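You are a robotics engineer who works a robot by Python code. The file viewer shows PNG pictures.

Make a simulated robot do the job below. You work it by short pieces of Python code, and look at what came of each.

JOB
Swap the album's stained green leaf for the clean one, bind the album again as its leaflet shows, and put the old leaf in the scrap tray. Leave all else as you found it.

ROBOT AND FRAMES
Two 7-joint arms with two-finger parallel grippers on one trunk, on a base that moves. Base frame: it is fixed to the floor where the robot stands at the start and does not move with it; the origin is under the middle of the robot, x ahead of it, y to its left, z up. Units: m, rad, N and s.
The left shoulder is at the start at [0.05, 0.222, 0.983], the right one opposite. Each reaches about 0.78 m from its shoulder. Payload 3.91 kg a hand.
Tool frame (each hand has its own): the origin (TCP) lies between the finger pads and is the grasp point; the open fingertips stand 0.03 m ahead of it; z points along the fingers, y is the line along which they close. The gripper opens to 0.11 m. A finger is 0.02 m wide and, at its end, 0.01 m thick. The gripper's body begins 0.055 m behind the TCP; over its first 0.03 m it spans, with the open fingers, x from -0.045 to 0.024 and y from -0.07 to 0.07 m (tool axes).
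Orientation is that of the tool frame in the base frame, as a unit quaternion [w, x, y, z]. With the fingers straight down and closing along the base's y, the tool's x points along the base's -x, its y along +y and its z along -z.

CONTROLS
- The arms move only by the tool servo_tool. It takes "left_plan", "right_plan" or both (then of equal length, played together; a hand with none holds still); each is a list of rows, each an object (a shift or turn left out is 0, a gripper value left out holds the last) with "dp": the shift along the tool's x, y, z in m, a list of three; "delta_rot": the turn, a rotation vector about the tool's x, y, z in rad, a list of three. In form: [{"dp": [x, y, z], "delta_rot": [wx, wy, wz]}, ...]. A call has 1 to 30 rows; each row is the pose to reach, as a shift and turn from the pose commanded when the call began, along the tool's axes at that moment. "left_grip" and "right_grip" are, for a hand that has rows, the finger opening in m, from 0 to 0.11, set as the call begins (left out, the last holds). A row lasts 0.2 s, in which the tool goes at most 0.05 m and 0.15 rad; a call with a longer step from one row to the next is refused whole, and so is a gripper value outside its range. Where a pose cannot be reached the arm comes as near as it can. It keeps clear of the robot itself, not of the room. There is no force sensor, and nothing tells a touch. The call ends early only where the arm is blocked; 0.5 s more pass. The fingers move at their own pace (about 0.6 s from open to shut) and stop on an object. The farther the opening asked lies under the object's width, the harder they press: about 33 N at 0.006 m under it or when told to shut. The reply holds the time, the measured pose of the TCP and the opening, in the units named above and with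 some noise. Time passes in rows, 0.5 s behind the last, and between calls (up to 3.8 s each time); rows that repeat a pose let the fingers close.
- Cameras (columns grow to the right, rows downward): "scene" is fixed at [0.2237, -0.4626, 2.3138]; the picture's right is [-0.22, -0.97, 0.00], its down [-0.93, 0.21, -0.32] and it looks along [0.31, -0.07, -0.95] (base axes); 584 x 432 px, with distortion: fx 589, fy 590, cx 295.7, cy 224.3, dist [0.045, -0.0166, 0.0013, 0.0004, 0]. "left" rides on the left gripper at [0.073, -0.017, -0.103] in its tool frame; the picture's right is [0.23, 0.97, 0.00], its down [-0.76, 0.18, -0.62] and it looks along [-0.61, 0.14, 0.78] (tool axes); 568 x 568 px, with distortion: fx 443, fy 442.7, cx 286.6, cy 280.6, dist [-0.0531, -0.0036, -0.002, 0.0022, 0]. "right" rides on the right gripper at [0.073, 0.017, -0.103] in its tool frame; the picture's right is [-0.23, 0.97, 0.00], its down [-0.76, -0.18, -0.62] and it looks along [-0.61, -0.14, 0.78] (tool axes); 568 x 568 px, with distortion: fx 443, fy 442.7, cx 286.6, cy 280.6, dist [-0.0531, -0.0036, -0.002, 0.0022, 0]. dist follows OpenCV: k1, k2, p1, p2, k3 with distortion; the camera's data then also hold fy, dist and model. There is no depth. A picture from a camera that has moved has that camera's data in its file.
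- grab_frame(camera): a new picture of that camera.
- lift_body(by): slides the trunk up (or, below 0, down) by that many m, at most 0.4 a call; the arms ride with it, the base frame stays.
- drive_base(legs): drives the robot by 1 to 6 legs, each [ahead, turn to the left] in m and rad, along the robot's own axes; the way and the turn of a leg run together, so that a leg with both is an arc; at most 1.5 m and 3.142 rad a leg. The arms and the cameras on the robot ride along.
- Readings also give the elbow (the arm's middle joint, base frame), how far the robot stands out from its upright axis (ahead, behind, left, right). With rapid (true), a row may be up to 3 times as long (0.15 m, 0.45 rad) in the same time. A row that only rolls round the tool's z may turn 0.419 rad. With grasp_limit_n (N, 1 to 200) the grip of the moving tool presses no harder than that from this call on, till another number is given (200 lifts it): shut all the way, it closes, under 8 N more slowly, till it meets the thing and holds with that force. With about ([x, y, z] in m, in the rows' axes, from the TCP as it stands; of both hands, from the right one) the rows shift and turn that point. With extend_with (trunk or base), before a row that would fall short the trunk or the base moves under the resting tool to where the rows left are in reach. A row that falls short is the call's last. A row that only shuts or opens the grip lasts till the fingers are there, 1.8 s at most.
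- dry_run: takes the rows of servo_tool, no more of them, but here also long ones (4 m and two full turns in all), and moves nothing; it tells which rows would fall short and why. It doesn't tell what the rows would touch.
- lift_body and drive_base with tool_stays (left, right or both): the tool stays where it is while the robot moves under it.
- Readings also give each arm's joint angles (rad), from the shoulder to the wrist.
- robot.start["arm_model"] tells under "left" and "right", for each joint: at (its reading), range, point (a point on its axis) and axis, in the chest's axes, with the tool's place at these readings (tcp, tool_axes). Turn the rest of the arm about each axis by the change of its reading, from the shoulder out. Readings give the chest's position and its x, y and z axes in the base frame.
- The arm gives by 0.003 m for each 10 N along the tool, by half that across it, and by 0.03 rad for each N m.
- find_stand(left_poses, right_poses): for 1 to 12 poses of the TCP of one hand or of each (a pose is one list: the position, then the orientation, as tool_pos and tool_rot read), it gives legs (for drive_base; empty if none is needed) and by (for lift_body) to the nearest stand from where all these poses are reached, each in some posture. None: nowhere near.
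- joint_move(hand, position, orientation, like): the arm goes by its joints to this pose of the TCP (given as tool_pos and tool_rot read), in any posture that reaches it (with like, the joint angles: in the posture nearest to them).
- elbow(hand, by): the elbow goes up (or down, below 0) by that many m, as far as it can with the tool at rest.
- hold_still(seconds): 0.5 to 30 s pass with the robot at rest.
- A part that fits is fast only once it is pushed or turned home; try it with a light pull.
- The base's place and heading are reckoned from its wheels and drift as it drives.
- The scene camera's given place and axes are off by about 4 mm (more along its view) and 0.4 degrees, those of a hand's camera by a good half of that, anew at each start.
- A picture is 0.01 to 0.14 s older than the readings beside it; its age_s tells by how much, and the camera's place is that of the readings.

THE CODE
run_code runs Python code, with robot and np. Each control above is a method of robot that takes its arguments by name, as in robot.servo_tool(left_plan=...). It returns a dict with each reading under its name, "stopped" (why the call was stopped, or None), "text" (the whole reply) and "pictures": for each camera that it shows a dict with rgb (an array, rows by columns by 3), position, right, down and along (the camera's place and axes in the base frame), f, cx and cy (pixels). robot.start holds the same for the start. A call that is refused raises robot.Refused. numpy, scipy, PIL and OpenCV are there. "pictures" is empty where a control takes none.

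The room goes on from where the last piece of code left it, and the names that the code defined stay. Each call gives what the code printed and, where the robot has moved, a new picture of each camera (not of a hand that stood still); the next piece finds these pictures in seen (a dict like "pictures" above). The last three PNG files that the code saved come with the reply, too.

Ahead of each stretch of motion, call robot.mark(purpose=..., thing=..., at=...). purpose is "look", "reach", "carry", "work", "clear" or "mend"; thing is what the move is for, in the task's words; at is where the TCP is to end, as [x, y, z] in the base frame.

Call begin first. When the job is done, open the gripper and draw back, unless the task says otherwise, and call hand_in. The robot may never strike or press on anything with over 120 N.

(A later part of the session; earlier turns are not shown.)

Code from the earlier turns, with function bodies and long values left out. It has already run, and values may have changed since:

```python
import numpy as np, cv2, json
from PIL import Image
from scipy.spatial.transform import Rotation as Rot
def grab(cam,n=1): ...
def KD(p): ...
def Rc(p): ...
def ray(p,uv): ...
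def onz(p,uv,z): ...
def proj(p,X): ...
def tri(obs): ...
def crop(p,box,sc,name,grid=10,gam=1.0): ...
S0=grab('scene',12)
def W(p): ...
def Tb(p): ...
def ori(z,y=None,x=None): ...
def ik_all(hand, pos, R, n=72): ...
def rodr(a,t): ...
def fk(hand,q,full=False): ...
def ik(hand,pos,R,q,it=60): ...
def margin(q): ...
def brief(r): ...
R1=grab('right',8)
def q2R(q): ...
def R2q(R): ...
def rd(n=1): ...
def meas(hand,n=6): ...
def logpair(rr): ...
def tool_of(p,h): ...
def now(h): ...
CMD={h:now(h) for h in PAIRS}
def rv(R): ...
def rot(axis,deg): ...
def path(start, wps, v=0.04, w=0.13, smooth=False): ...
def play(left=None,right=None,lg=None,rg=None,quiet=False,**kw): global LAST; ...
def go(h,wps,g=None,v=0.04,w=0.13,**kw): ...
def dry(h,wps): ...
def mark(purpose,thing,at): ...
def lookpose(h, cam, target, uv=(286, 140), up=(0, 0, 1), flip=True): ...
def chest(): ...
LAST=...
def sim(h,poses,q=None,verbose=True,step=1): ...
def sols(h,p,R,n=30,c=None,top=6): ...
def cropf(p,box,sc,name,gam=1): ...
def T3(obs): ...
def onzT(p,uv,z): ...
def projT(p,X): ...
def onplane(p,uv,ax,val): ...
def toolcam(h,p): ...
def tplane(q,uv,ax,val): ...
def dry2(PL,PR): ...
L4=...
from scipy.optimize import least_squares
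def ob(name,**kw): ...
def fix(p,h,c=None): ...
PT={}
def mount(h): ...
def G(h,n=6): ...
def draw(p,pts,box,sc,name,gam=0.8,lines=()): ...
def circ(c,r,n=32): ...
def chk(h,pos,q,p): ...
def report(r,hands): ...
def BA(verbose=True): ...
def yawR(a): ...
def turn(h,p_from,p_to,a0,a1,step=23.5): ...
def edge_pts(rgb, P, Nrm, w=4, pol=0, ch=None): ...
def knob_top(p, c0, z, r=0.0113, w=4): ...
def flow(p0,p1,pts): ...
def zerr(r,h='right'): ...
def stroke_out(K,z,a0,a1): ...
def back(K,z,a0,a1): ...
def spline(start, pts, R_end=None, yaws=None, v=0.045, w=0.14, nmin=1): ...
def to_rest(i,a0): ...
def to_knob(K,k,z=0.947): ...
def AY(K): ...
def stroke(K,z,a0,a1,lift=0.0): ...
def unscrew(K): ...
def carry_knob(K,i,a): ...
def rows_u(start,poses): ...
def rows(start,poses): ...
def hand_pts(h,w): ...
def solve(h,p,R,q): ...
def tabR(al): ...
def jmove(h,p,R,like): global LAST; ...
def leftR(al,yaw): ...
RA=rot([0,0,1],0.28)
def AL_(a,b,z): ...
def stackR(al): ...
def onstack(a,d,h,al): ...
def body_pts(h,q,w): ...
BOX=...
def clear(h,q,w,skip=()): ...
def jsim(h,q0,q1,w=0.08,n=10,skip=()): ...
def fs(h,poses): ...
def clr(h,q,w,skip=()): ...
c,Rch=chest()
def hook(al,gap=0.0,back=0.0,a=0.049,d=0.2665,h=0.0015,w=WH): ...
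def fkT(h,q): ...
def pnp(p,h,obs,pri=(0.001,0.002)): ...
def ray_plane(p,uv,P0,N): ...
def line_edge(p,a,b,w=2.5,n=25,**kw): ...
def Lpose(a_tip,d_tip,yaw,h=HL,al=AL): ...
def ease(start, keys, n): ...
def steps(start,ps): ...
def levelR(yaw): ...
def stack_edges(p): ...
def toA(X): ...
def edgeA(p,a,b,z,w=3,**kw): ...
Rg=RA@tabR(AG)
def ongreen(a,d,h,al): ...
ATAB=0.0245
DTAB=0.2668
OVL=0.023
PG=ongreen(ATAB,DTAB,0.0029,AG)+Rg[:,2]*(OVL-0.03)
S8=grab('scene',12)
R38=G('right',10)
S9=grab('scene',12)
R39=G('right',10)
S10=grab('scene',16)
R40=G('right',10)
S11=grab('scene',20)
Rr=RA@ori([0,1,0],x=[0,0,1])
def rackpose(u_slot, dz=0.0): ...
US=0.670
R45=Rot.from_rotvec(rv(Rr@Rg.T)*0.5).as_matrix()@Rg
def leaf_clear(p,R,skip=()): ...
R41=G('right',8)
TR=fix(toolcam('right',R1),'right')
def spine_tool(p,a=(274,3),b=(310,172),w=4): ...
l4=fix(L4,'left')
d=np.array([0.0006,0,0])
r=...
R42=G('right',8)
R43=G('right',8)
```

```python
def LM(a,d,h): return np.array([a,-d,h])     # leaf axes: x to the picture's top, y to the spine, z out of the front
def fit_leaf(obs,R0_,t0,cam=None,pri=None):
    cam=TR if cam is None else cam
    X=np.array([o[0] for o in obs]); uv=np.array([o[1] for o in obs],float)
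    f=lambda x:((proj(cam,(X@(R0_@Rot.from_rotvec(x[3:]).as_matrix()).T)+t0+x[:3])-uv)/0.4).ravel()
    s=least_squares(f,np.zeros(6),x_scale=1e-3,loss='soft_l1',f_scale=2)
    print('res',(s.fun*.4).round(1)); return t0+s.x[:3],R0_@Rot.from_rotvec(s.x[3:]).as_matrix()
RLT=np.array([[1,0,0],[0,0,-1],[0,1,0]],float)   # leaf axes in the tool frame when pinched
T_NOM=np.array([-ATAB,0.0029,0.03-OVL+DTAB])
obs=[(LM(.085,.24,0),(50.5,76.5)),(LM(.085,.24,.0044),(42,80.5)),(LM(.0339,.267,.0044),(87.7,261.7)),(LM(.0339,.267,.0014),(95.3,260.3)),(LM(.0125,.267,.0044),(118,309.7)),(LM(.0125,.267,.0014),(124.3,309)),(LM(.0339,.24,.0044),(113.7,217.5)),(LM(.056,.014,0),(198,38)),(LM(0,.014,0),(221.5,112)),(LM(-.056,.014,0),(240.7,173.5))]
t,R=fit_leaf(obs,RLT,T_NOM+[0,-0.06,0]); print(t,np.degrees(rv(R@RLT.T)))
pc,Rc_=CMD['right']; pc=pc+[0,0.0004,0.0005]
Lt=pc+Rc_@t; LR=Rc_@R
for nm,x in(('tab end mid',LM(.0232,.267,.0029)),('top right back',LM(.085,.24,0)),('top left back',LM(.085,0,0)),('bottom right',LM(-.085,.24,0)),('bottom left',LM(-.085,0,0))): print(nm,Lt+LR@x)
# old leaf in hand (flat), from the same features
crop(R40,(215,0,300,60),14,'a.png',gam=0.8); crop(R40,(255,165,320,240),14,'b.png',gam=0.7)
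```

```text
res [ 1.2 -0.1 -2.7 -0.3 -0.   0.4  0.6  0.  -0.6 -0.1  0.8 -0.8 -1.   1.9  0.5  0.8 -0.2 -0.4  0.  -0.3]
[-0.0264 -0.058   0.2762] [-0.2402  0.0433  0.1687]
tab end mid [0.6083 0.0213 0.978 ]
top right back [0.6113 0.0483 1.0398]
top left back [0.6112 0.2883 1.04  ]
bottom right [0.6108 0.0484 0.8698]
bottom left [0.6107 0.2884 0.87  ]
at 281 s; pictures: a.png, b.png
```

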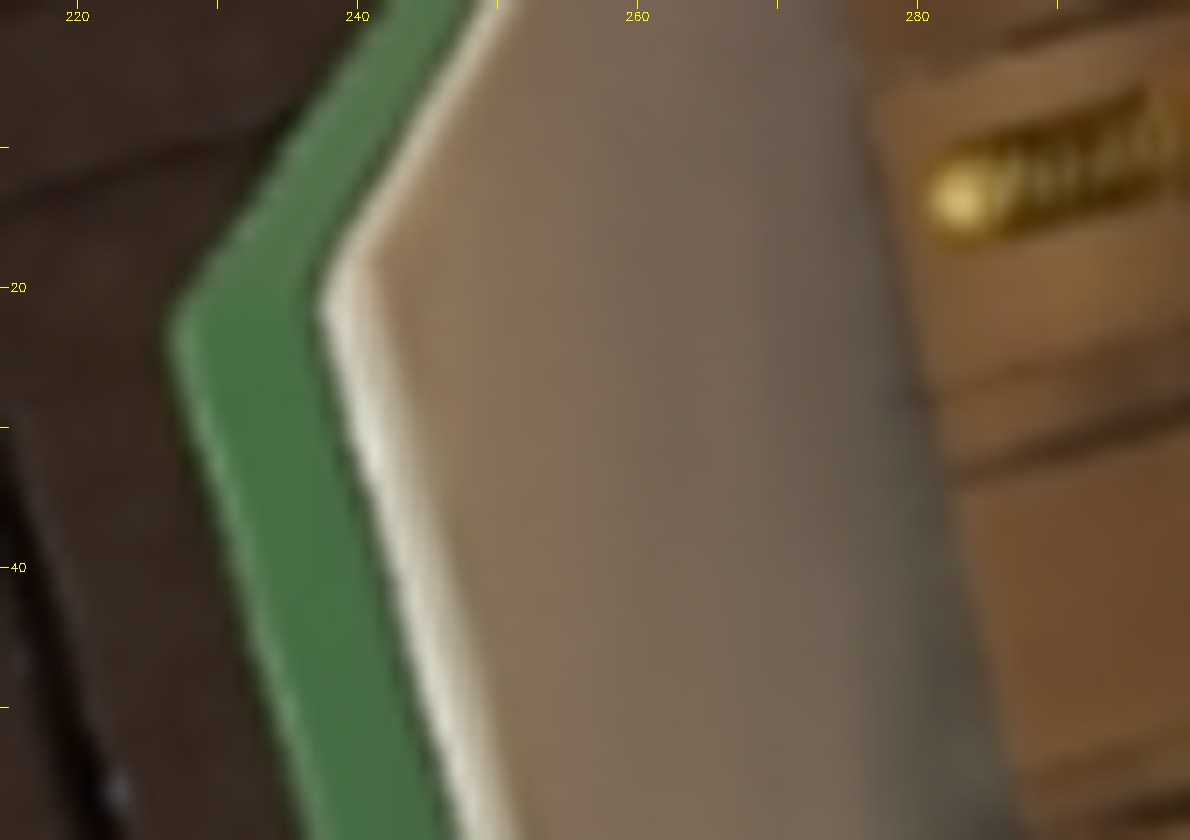

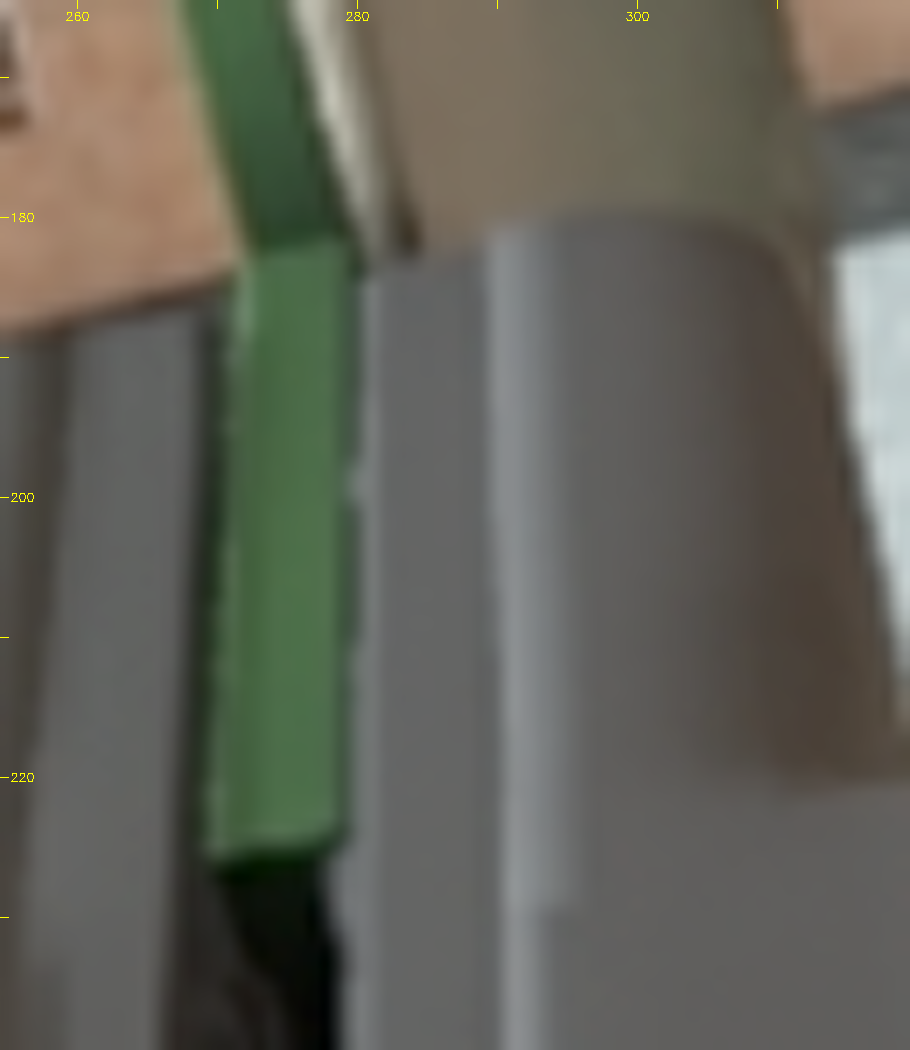

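```python
PN=np.array([0.6088,0.013,0.9798])
p0=CMD['right'][0]
ps=ease(CMD['right'],[(p0+[0,-0.028,0.001],Rr),(p0+[-0.015,-0.038,0.002],Rr),(PN+[0.012,-0.039,0.002],Rr),(PN+[0,-0.028,0.001],Rr),(PN,Rr)],14)
print(steps(CMD['right'],ps),robot.dry_run(right_plan=rows(CMD['right'],ps))['text'])
mark('reach','clean green leaf',PN)
play(right=ps)
R44=G('right',8); crop(R44,(200,0,360,345),4,'a.png',gam=0.8)
```

```text
(np.float64(0.01210007974219814), np.float64(0.0)) every row is in reach
t=286.0
 right cmd [0.6088 0.013  0.9798] err pic [-0.2 -0.9  1.2] rd [0.4 0.5 1.1] rot [0.1 0.  0.1] open 0.0202 q [ 0.98  0.04 -1.53  1.53 -0.39  0.09 -1.78]
at 287 s; pictures: scene, right, a.png
```

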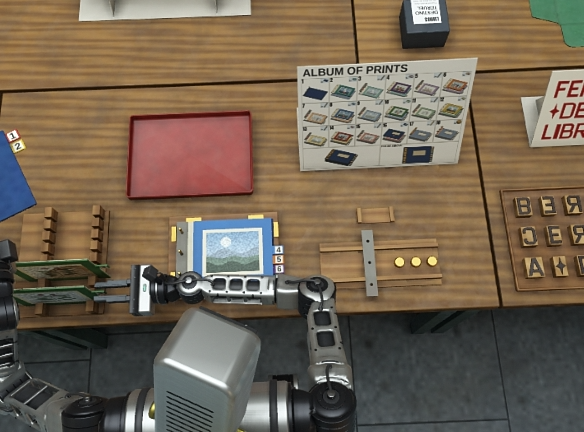

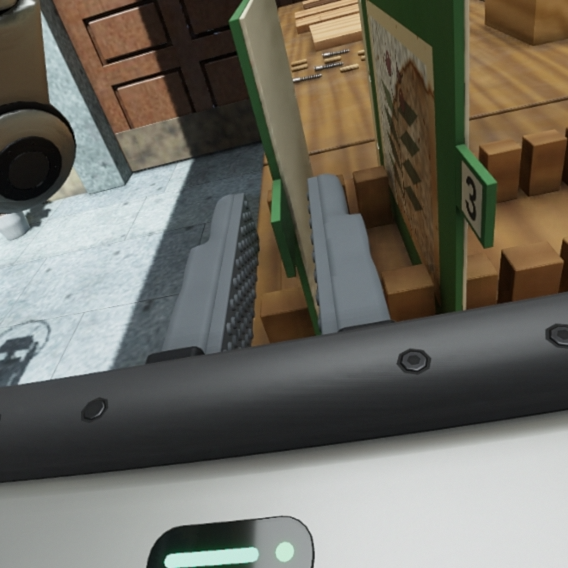

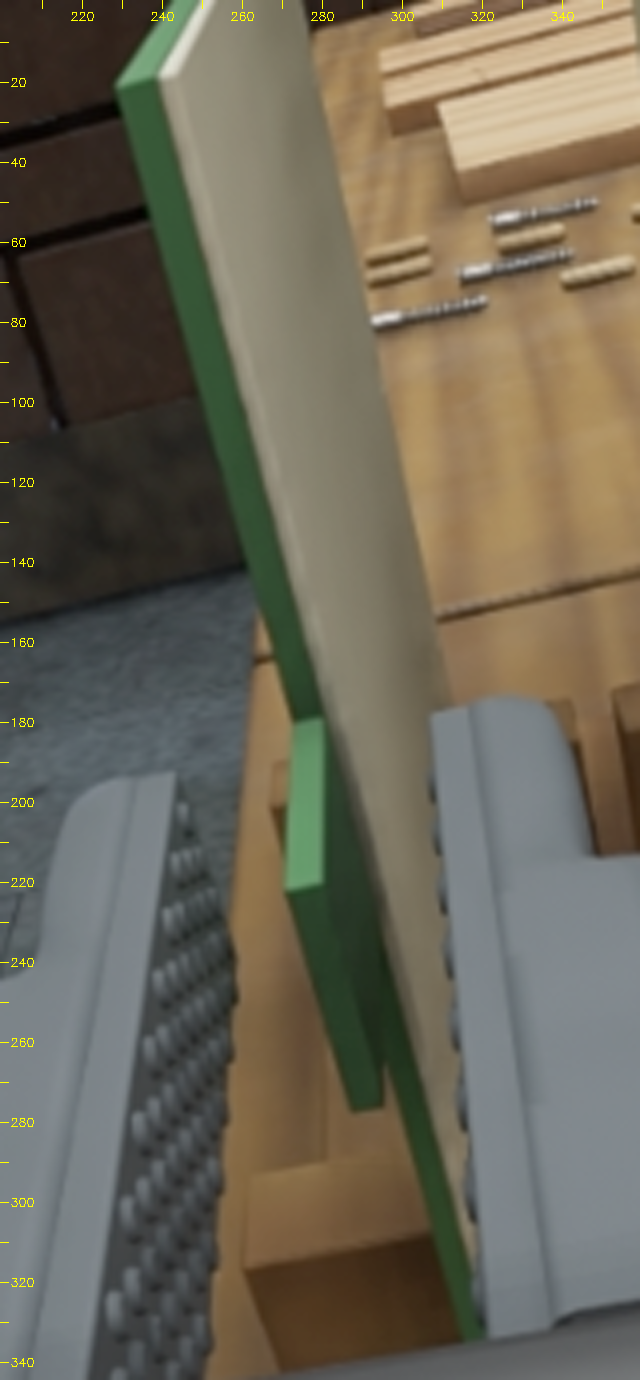

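```python
PN2=PN+[0.0003,0.0018,0]
go('right',[(PN2,Rr)],quiet=True)
go('right',[(None,None)]*2,g=0.0,grasp_limit_n=60)
R45_=G('right',4)
keys=[(PN2+[0,0,0.05],Rr),(PN2+[0,-0.05,0.075],Rr),(np.array([0.635,-0.25,1.062]),Rr),(np.array([0.69,-0.34,1.058]),Rr),(np.array([0.725,-0.39,1.043]),R45),(PG+[0,0,0.06],Rg),(PG+[0,0,0.04],Rg)]
ps=ease(CMD['right'],keys,38); print(steps(CMD['right'],ps))
BOX['old']=((0.666,0.018,0.86),(0.673,0.29,1.04))
q=np.array(LAST['right_joint angles'])
for p,R in ps[3::3]:
    q,e=solve('right',p,R,q); print(p.round(3),'%.4f'%e,q.round(2),clear('right',q,0.003,skip=('leaf',)),leaf_clear(p,R,skip=('leaf',)),(Rch@fk('right',q,True)[2][3]+c).round(2))
print(robot.dry_run(right_plan=rows(CMD['right'],ps[1::2]))['text'])
crop(R45_,(200,0,360,345),4,'a.png',gam=0.8)
```

```text
t=290.8
 right cmd [0.6091 0.0148 0.9798] err pic [-1.6 -0.2  0.8] rd [-0.8 -0.6  0.3] rot [-0.1 -0.1  0.1] open 0.0021 q [ 0.97  0.04 -1.53  1.52 -0.39  0.08 -1.78]
(np.float64(0.04075308049317406), np.float64(0.12179989851804082))
[0.609 0.015 1.019] 0.0000 [ 1.1   0.05 -1.56  1.6  -0.34  0.01 -1.7 ] old 0.040 rack 0.000 [ 0.59 -0.46  1.02]
[ 0.609 -0.039  1.055] 0.0001 [ 1.22  0.23 -1.58  1.82 -0.28 -0.03 -1.65] old 0.053 rack 0.036 [ 0.6  -0.52  1.06]
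[ 0.616 -0.141  1.06 ] 0.0000 [ 1.2   0.58 -1.53  2.04 -0.28  0.11 -1.65] posts 0.109 rack 0.041 [ 0.57 -0.62  1.06]
[ 0.633 -0.243  1.062] 0.0000 [ 1.12  0.91 -1.41  2.09 -0.25  0.39 -1.67] album 0.118 old 0.031 [ 0.51 -0.69  1.07]
[ 0.687 -0.335  1.058] 0.0000 [ 1.08  1.05 -1.31  1.86 -0.18  0.77 -1.7 ] album 0.114 posts 0.027 [ 0.47 -0.72  1.09]
[ 0.706 -0.365  1.054] 0.0000 [ 1.11  1.07 -1.33  1.76 -0.16  0.88 -1.6 ] album 0.113 posts 0.022 [ 0.47 -0.72  1.09]
[ 0.717 -0.382  1.05 ] 0.0000 [ 1.17  1.08 -1.41  1.7  -0.13  0.92 -1.31] album 0.116 posts 0.017 [ 0.47 -0.72  1.1 ]
[ 0.725 -0.39   1.043] 0.0000 [ 1.24  1.08 -1.49  1.66 -0.11  0.95 -0.99] album 0.108 posts 0.026 [ 0.48 -0.72  1.11]
[ 0.733 -0.392  1.034] 0.0000 [ 1.3   1.06 -1.58  1.61 -0.09  0.96 -0.68] album 0.101 posts 0.039 [ 0.48 -0.72  1.12]
[ 0.739 -0.393  1.017] 0.0000 [ 1.34  1.02 -1.66  1.55 -0.07  0.99 -0.4 ] rest 0.089 posts 0.051 [ 0.49 -0.71  1.12]
[ 0.742 -0.394  0.996] 0.0000 [ 1.32  0.99 -1.7   1.5  -0.05  1.01 -0.33] rest 0.071 posts 0.043 [ 0.5  -0.71  1.11]
[ 0.742 -0.394  0.973] 0.0000 [ 1.27  0.96 -1.7   1.46 -0.04  1.03 -0.38] rest 0.048 posts 0.029 [ 0.5 -0.7  1.1]
every row is in reach
at 292 s; pictures: scene, right, a.png
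```

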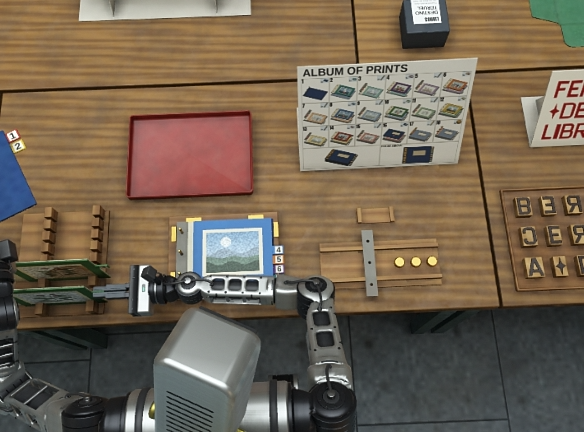

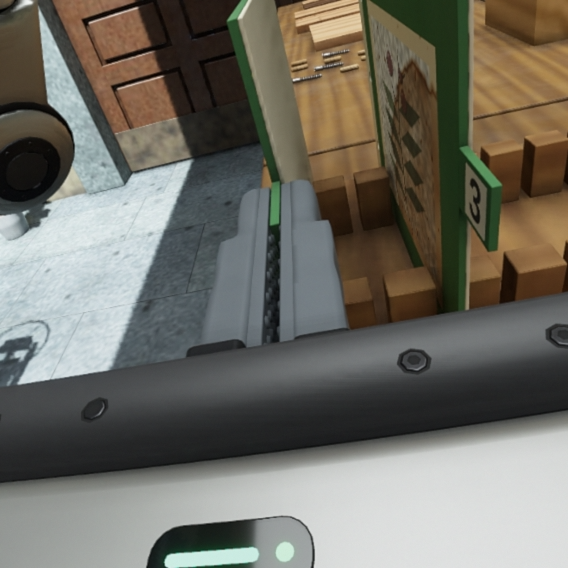

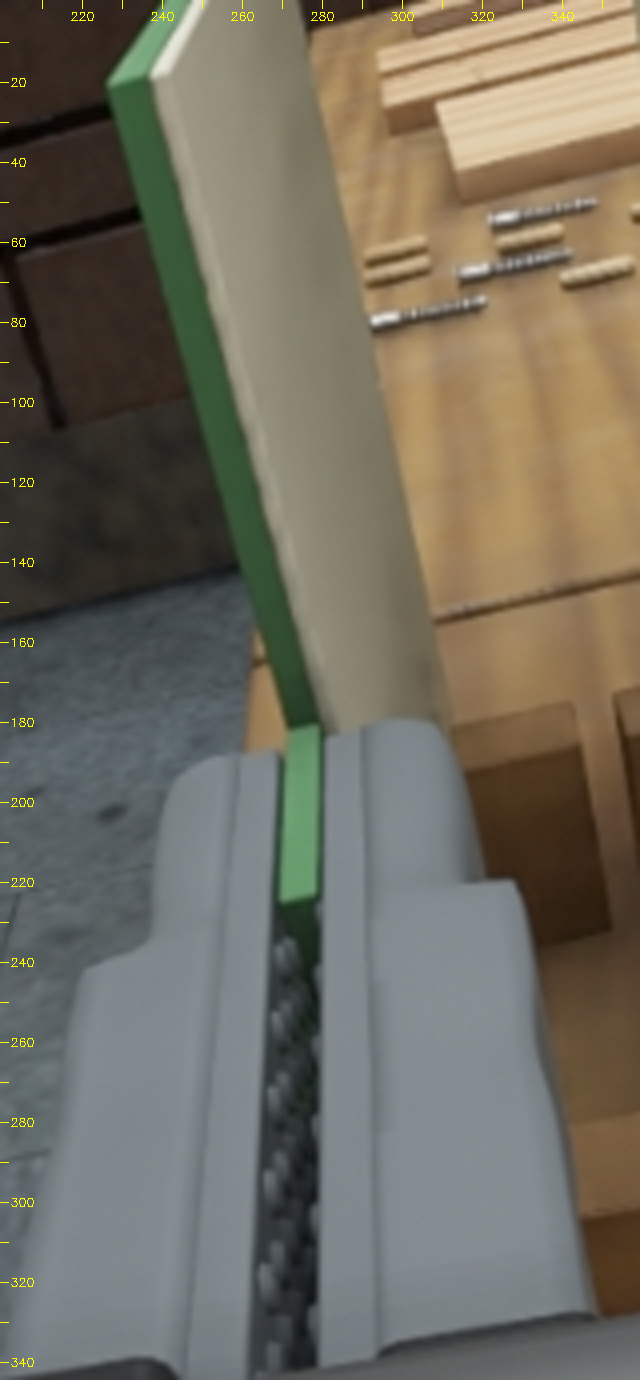

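```python
keys=[(PN2+[0,0,0.05],Rr),(PN2+[0,-0.05,0.075],Rr),(np.array([0.635,-0.25,1.062]),Rr),(np.array([0.69,-0.34,1.058]),Rr),(np.array([0.725,-0.39,1.043]),R45),(PG+[0,0,0.062],Rg)]
ps=ease(CMD['right'],keys,30); print(steps(CMD['right'],ps))
s_=steps(CMD['right'],ps)
if s_[0]>0.049 or s_[1]>0.148:
    ps=path(CMD['right'],[(keys[0][0],Rr,0.018)]); ps+=ease(ps[-1],keys[1:],33)[0:]; print(steps(CMD['right'],ps),len(ps))
mark('carry','clean green leaf',PG+[0,0,0.036])
play(right=ps[:30],quiet=True)
play(right=ps[30:]+path(ps[-1],[(PG+[0,0,0.038],Rg,0.008)]))
R46=G('right',10); S13=grab('scene',20)
crop(R46,(200,0,400,240),5,'a.png',gam=0.7); crop(S13,(155,195,300,310),8,'c.png')
```

```text
(np.float64(0.05006315572576935), np.float64(0.14741573953044596))
(np.float64(0.04248587750063709), np.float64(0.1275485661051575)) 36
t=300.8
 right cmd [ 0.7417 -0.3938  0.968 ] err pic [-0.3  0.2  1.4] rd [0.5 0.9 0.4] rot [-0.2 -0.  -0.2] open 0.0020 q [ 1.28  0.96 -1.72  1.45 -0.03  1.02 -0.39]
at 306 s; pictures: scene, right, a.png, c.png
```

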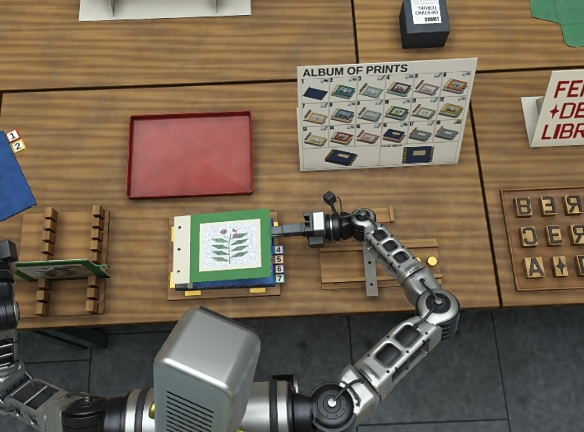

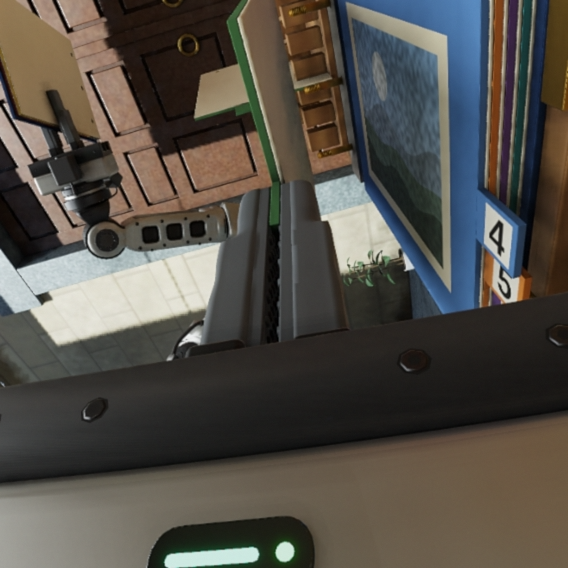

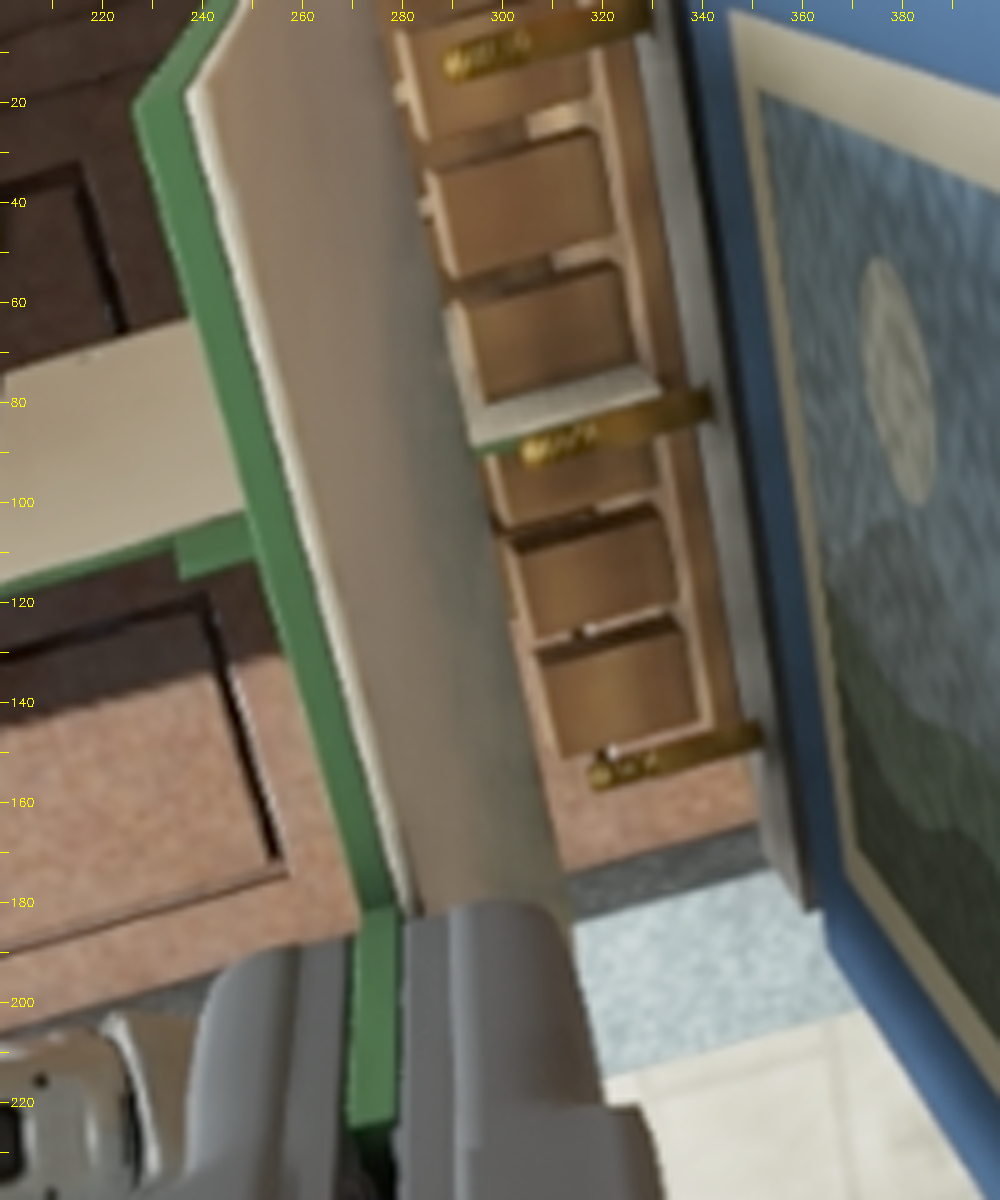

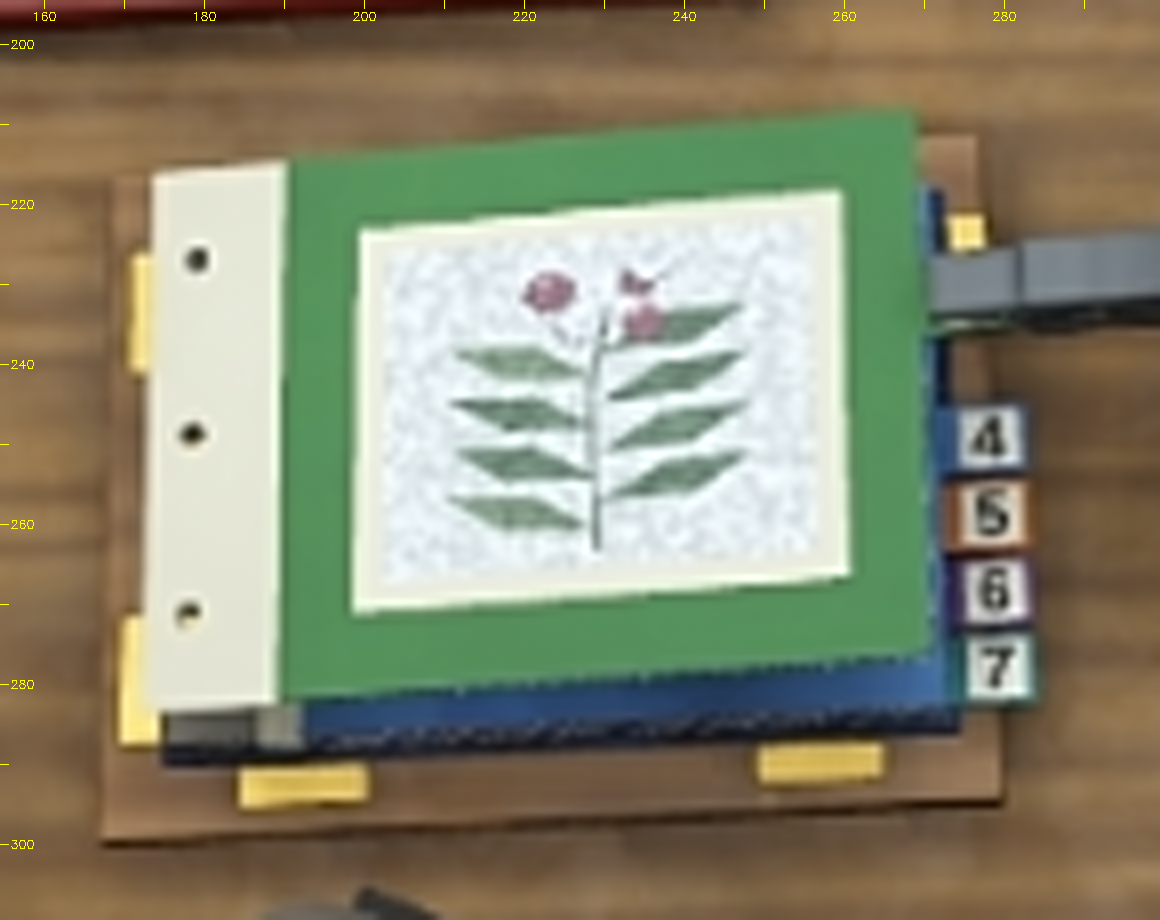

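```python
# scene camera tied to my working frame by album points
sobs=[('cover FL_',AL_(0.0885,0.0177,0.9105),(173,218.3)),('cover FR',PT['cover FR'],(271.5,214)),('cover NR',PT['cover NR'],(274,282.5)),('cover NL',PT['cover NL'],(172,286.5)),
('k1',PT['k1'],(179,228)),('k2',PT['k2'],(178.2,250)),('k3',PT['k3'],(178,272.3)),('label NL',PT['label NL'],(208.3,253.8)),('label FL',PT['label FL'],(208.2,231.8)),('label FR',PT['label FR'],(255.2,229.4)),('label NR',PT['label NR'],(255.5,251.5)),
('railF n',PT['railF n'],(319.3,251)),('t',PT['leaf TRb'],(83,284.5)),('base NL',PT['base NL'],(167.3,299.3))]
def scfix(p,x): 
    q=dict(p); q['position']=np.array(S0['position'])+x[:3]; q['right'],q['down'],q['along']=(Rot.from_rotvec(x[3:]).as_matrix()@Rc(S0)).T; return q
Xs=np.array([o[1] for o in sobs]); Us=np.array([o[2] for o in sobs])
s=least_squares(lambda x:np.r_[((projT(scfix(S0,x),Xs)-Us)/0.3).ravel(),x[:3]/.008,x[3:]/.008],np.zeros(6),x_scale=1e-3,loss='soft_l1'); SX=s.x; print(SX*1e3,(s.fun[:-6]*.3).round(1))
def SG(p): return scfix(p,SX)
def leafpose(x,z,al):   # x: shift a, shift b, yaw (rad) about the middle hole; z: card's back at the spine edge
    R=RA@rot([0,0,1],np.degrees(x[2]))@rot([1,0,0],-al); return AL_(x[0],x[1],z+0.014*np.sin(np.radians(al)))-R@LM(0,0.014,0),R
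EDG={'winL':['d',0.0655,(-.052,.052),.0044],'winR':['d',0.2165,(-.052,.052),.0044],'winT':['a',0.0605,(.075,.205),.0044],'winB':['a',-0.0605,(.075,.205),.0044],'matL':['d',0.042,(-.078,.078),.0044]}
def seg(e,n=50):
    k,v,(s0,s1),h=e; s_=np.linspace(s0,s1,n); return np.array([LM(x,v,h) if k=='d' else LM(v,x,h) for x in s_])
def leaf_offsets(p,t,R,E=None):
    out={}
    for nm,e in (E or EDG).items():
        X=t+seg(e)@R.T; P=projT(p,X); tt=P[-1]-P[0]; tt/=np.linalg.norm(tt); Nn=np.tile([-tt[1],tt[0]],(len(P),1))
        Q,st=edge_pts(p['rgb'],P,Nn,w=1.8)
        Y=np.array([(ray_plane(p,q_,t+R@LM(0,0,e[3]),R[:,2])-t)@R for q_ in Q])
        out[nm]=(Y,(-Y[:,1] if e[0]=='d' else Y[:,0])-e[1])
    return out
def fit_scene_leaf(p,z,al,x=np.zeros(3)):
    p=SG(p); x=np.array(x,float)
    for it in range(3):
        t,R=leafpose(x,z,al); o=leaf_offsets(p,t,R); A=[];b=[]
        for nm,(Y,r_) in o.items():
            for y,rr in zip(Y,r_):
                A.append([0,-1,-y[0]] if EDG[nm][0]=='d' else [1,0,-(y[1]+0.014)]); b.append(rr)
        A=np.array(A);b=np.array(b); dx=least_squares(lambda d:(A@d-b)/4e-4,np.zeros(3),loss='soft_l1',x_scale=1e-3).x; x+=dx
    return np.r_[x[:2]*1e3,np.degrees(x[2])].round(2),{k:round(np.median(v[1])*1e3,2) for k,v in o.items()}
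for it in range(2):
    o=leaf_offsets(SG(S8),*leafpose(np.zeros(3),0.8938,0))
    for k in EDG: EDG[k][1]+=np.mean(o[k][1])
print(EDG)
for nm,p,z,al in(('seated',S8,0.8938,0),('pinched',S9,0.8938,7),('+26',S10,0.8938+0.0255,7.15),('+34',S11,0.8938+0.033,7.15),('new +38',S13,0.8938+0.0376,7.15)): print(nm,*fit_scene_leaf(p,z,al))
```

```text
[ 1.1335  1.59   -5.602   4.902  -5.892   5.9396] [ 0.5 -0.2 -0.  -0.2  0.   0.2 -0.1  1.1  0.1 -0.1  0.2 -0.4  0.1 -0.2 -0.  -0.4 -0.3  0.2 -0.5  0.4 -0.3 -0.1  0.2 -0.1  0.6  0.1 -0.7  0.3]
{'winL': ['d', np.float64(0.06514474298224572), (-0.052, 0.052), 0.0044], 'winR': ['d', np.float64(0.21536753995390162), (-0.052, 0.052), 0.0044], 'winT': ['a', np.float64(0.06027138251696621), (0.075, 0.205), 0.0044], 'winB': ['a', np.float64(-0.060208139226595535), (0.075, 0.205), 0.0044], 'matL': ['d', np.float64(0.0415334649984552), (-0.078, 0.078), 0.0044]}
seated [ 0.24  0.01 -0.12] {'winL': np.float64(-0.0), 'winR': np.float64(-0.0), 'winT': np.float64(0.0), 'winB': np.float64(-0.0), 'matL': np.float64(-0.0)}
pinched [-0.44 -0.73  0.03] {'winL': np.float64(-0.25), 'winR': np.float64(0.0), 'winT': np.float64(0.0), 'winB': np.float64(-0.0), 'matL': np.float64(0.25)}
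+26 [-1.21 -1.14 -0.1 ] {'winL': np.float64(-0.0), 'winR': np.float64(-0.25), 'winT': np.float64(0.0), 'winB': np.float64(0.0), 'matL': np.float64(0.25)}
+34 [-0.95 -1.15 -0.02] {'winL': np.float64(0.25), 'winR': np.float64(-0.24), 'winT': np.float64(0.0), 'winB': np.float64(-0.0), 'matL': np.float64(0.25)}
new +38 [ 0.34 -1.95 -0.28] {'winL': np.float64(-0.0), 'winR': np.float64(-0.12), 'winT': np.float64(0.26), 'winB': np.float64(-0.24), 'matL': np.float64(0.37)}
at 306 s; pictures: none, as the robot has not moved
```

```python
S14=grab('scene',20); R50=G('right',8)
print(fit_scene_leaf(S14,0.8938+0.0376,7.15))
Image.fromarray(S14['rgb']).resize((1168,864),Image.BICUBIC).save('s.png')
Image.fromarray(R50['rgb']).resize((1000,1000),Image.BICUBIC).save('r.png')
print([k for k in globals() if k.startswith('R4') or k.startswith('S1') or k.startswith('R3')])
```

```text
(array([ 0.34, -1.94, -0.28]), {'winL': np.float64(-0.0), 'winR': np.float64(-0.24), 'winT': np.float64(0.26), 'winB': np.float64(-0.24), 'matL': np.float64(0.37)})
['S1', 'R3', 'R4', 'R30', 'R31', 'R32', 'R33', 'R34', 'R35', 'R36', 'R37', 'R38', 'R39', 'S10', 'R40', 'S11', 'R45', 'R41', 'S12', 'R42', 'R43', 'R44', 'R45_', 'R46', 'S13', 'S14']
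at 311 s; pictures: s.png, r.png
```

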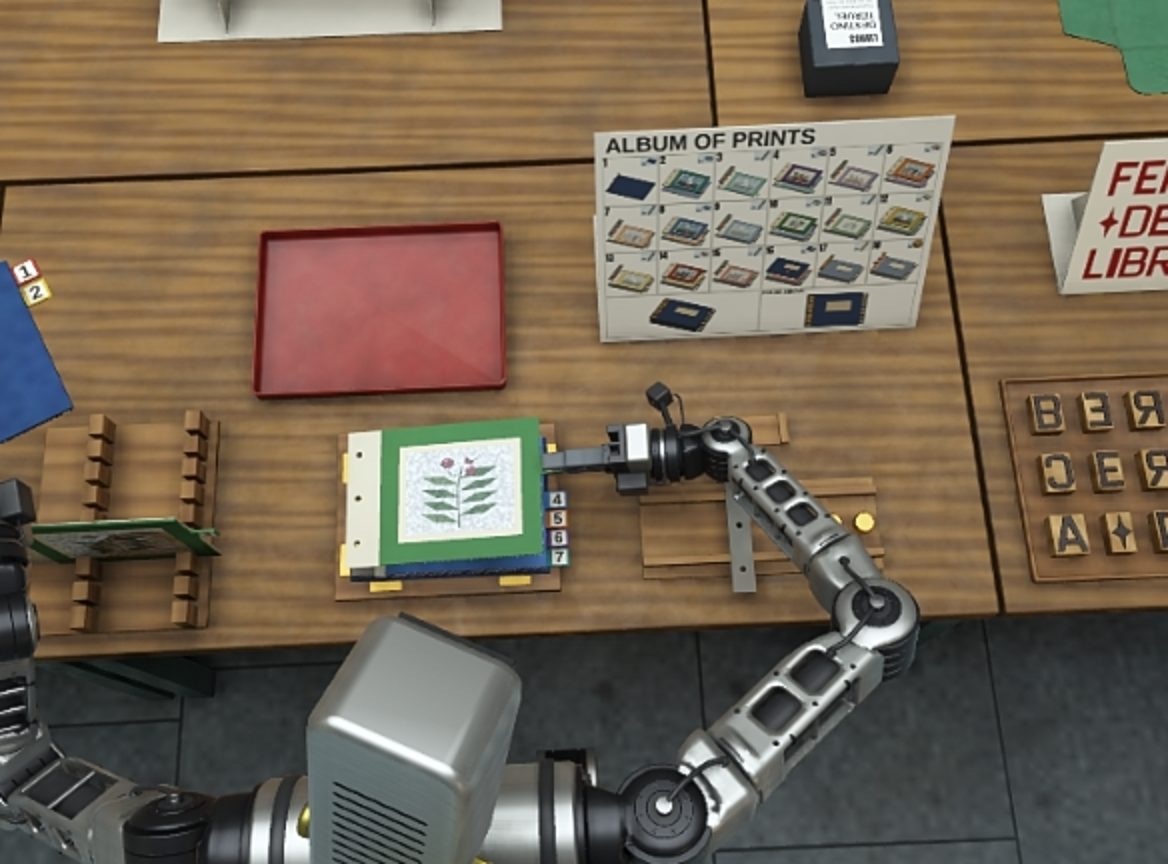

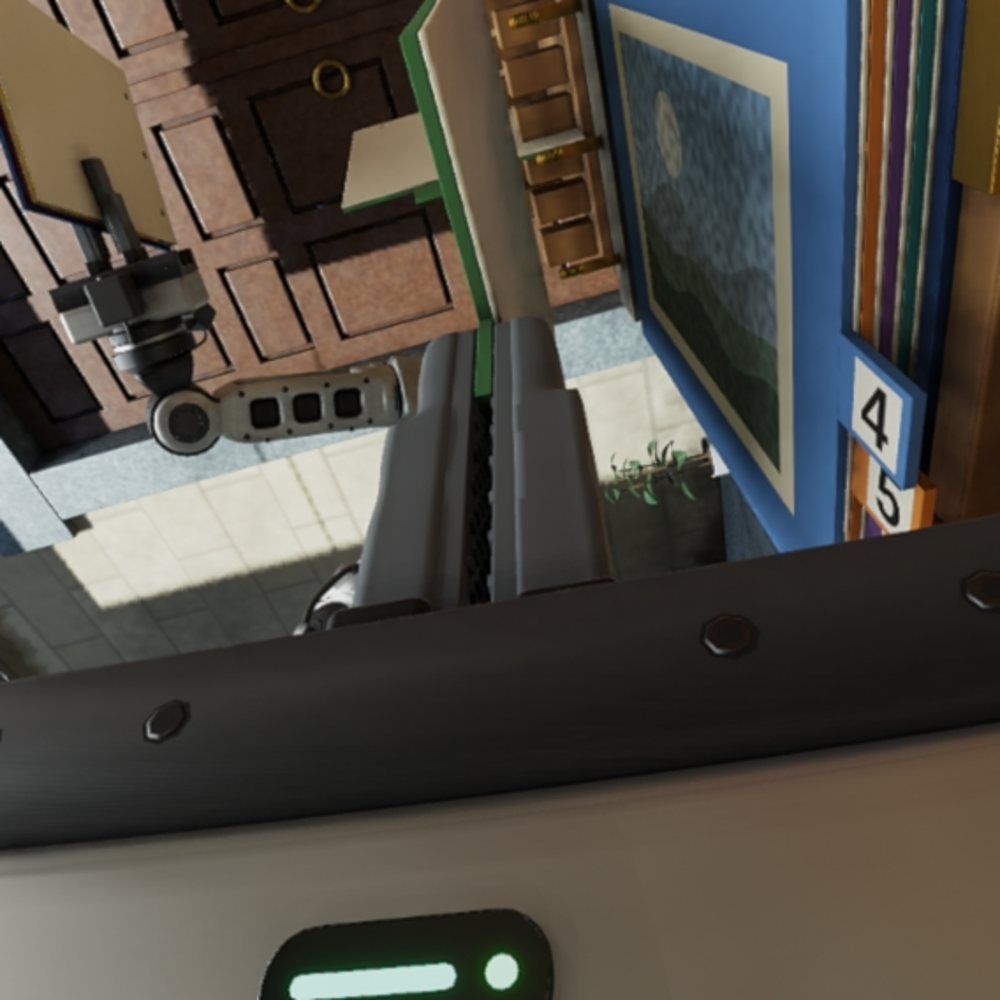

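```python
def corr(pose,da,db,dyaw,c=None):
    c=AL_(0,0,0.9) if c is None else c
    Q=rot([0,0,1],dyaw); p,R=pose
    return (c+Q@(p-c)+RA@np.array([da,db,0]),Q@R)
PG2,Rg2=corr((PG,Rg),-0.0013,0.0008,0.23)
print(PG2-PG)
mark('carry','clean green leaf',PG2)
play(right=ease(CMD['right'],[(PG2+[0,0,0.034],Rg2)],3))
S15=grab('scene',24); R51=G('right',8)
print(fit_scene_leaf(S15,0.8938+0.0336,7.15))
def side(ps,box,sc,name,gam=0.8):
    ims=[]
    for p in ps:
        crop(p,box,sc,'_t.png',gam=gam); ims.append(np.array(Image.open('_t.png')))
    Image.fromarray(np.hstack(ims)).save(name)
import os
side([S11,S15],(165,205,215,295),10,'a.png')
side([R40,R51],(260,0,380,190),5,'b.png',gam=0.6)
os.remove('_t.png')
```

```text
[-0.0003  0.0009  0.    ]
t=312.4
 right cmd [ 0.7414 -0.3929  0.964 ] err pic [-0.4  0.4  0.5] rd [-0.2  1.3 -0.4] rot [ 0.  -0.1  0.1] open 0.0020 q [ 1.27  0.95 -1.71  1.44 -0.03  1.03 -0.41]
(array([-3.08, -1.41,  0.38]), {'winL': np.float64(-0.0), 'winR': np.float64(-0.0), 'winT': np.float64(0.26), 'winB': np.float64(-0.24), 'matL': np.float64(-0.0)})
at 317 s; pictures: scene, right, a.png, b.png
```

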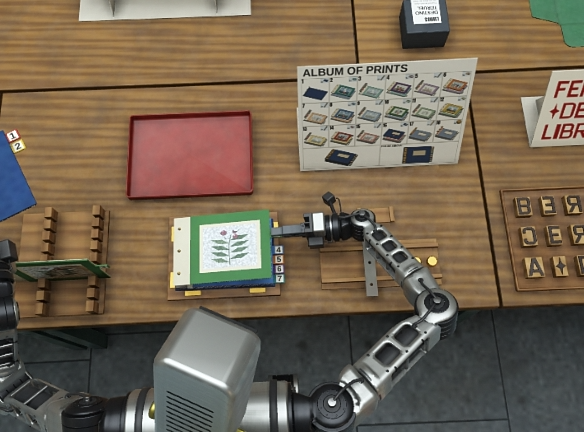

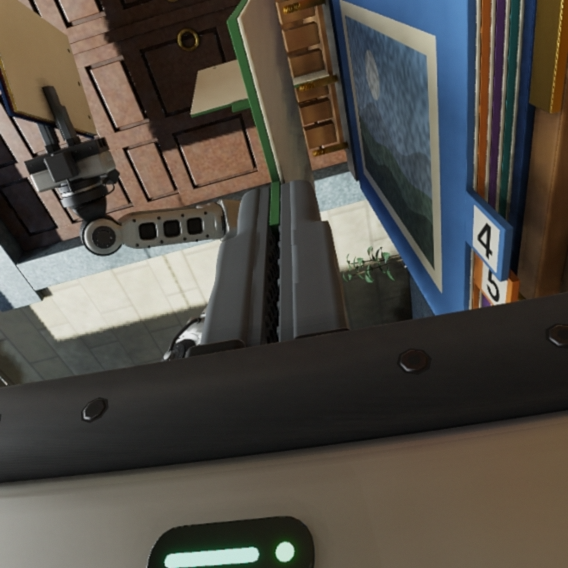

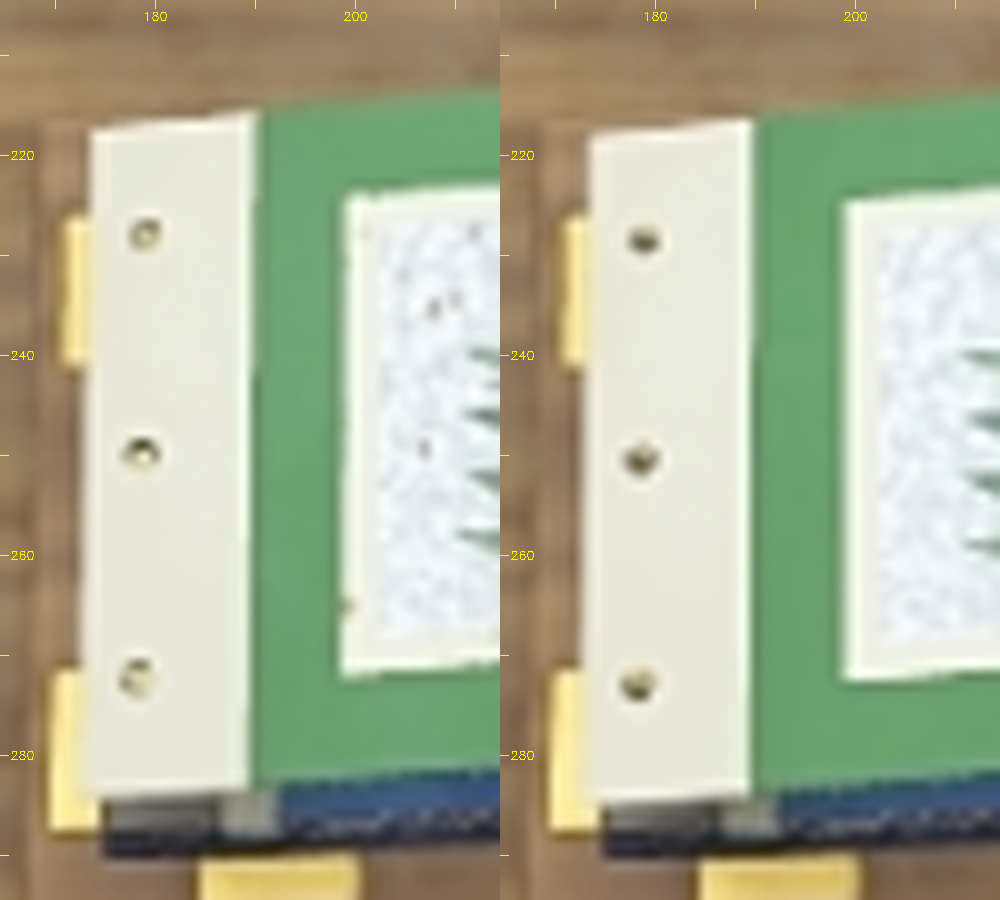

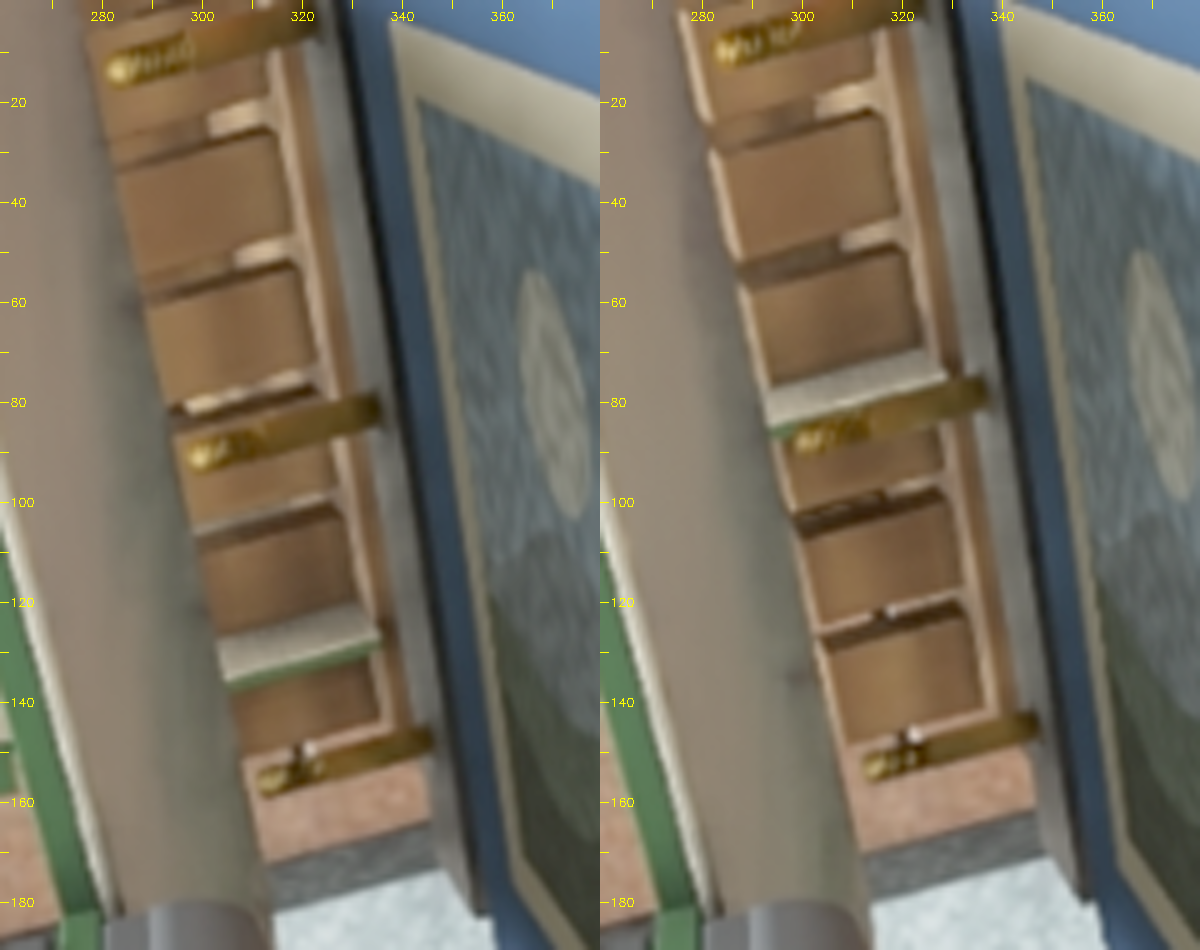

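```python
im=np.hstack([R38['rgb'],R39['rgb']]); im2=np.hstack([R40['rgb'],R51['rgb']])
Image.fromarray(np.vstack([im,im2])).save('a.png')
for n in ['R38','R39','R40','R46','R50','R51']:
    t=globals()[n]['tool']; print(n,((t[0]-PG)*1e3).round(1),np.degrees(rv(t[1]@Rg.T)).round(2))
```

```text
R38 [-0.3  1.2  1.6] [ 0.04 -0.12  0.02]
R39 [ 0.7  1.1 25. ] [-0.14 -0.11  0.05]
R40 [-0.4  1.7 32.7] [-0.2  -0.1   0.03]
R46 [-0.3  0.1 39.6] [-0.22 -0.06 -0.2 ]
R50 [-0.3  0.2 39.6] [-0.22 -0.05 -0.2 ]
R51 [-0.7  1.3 34.5] [-0.01 -0.09  0.33]
at 317 s; pictures: a.png
```

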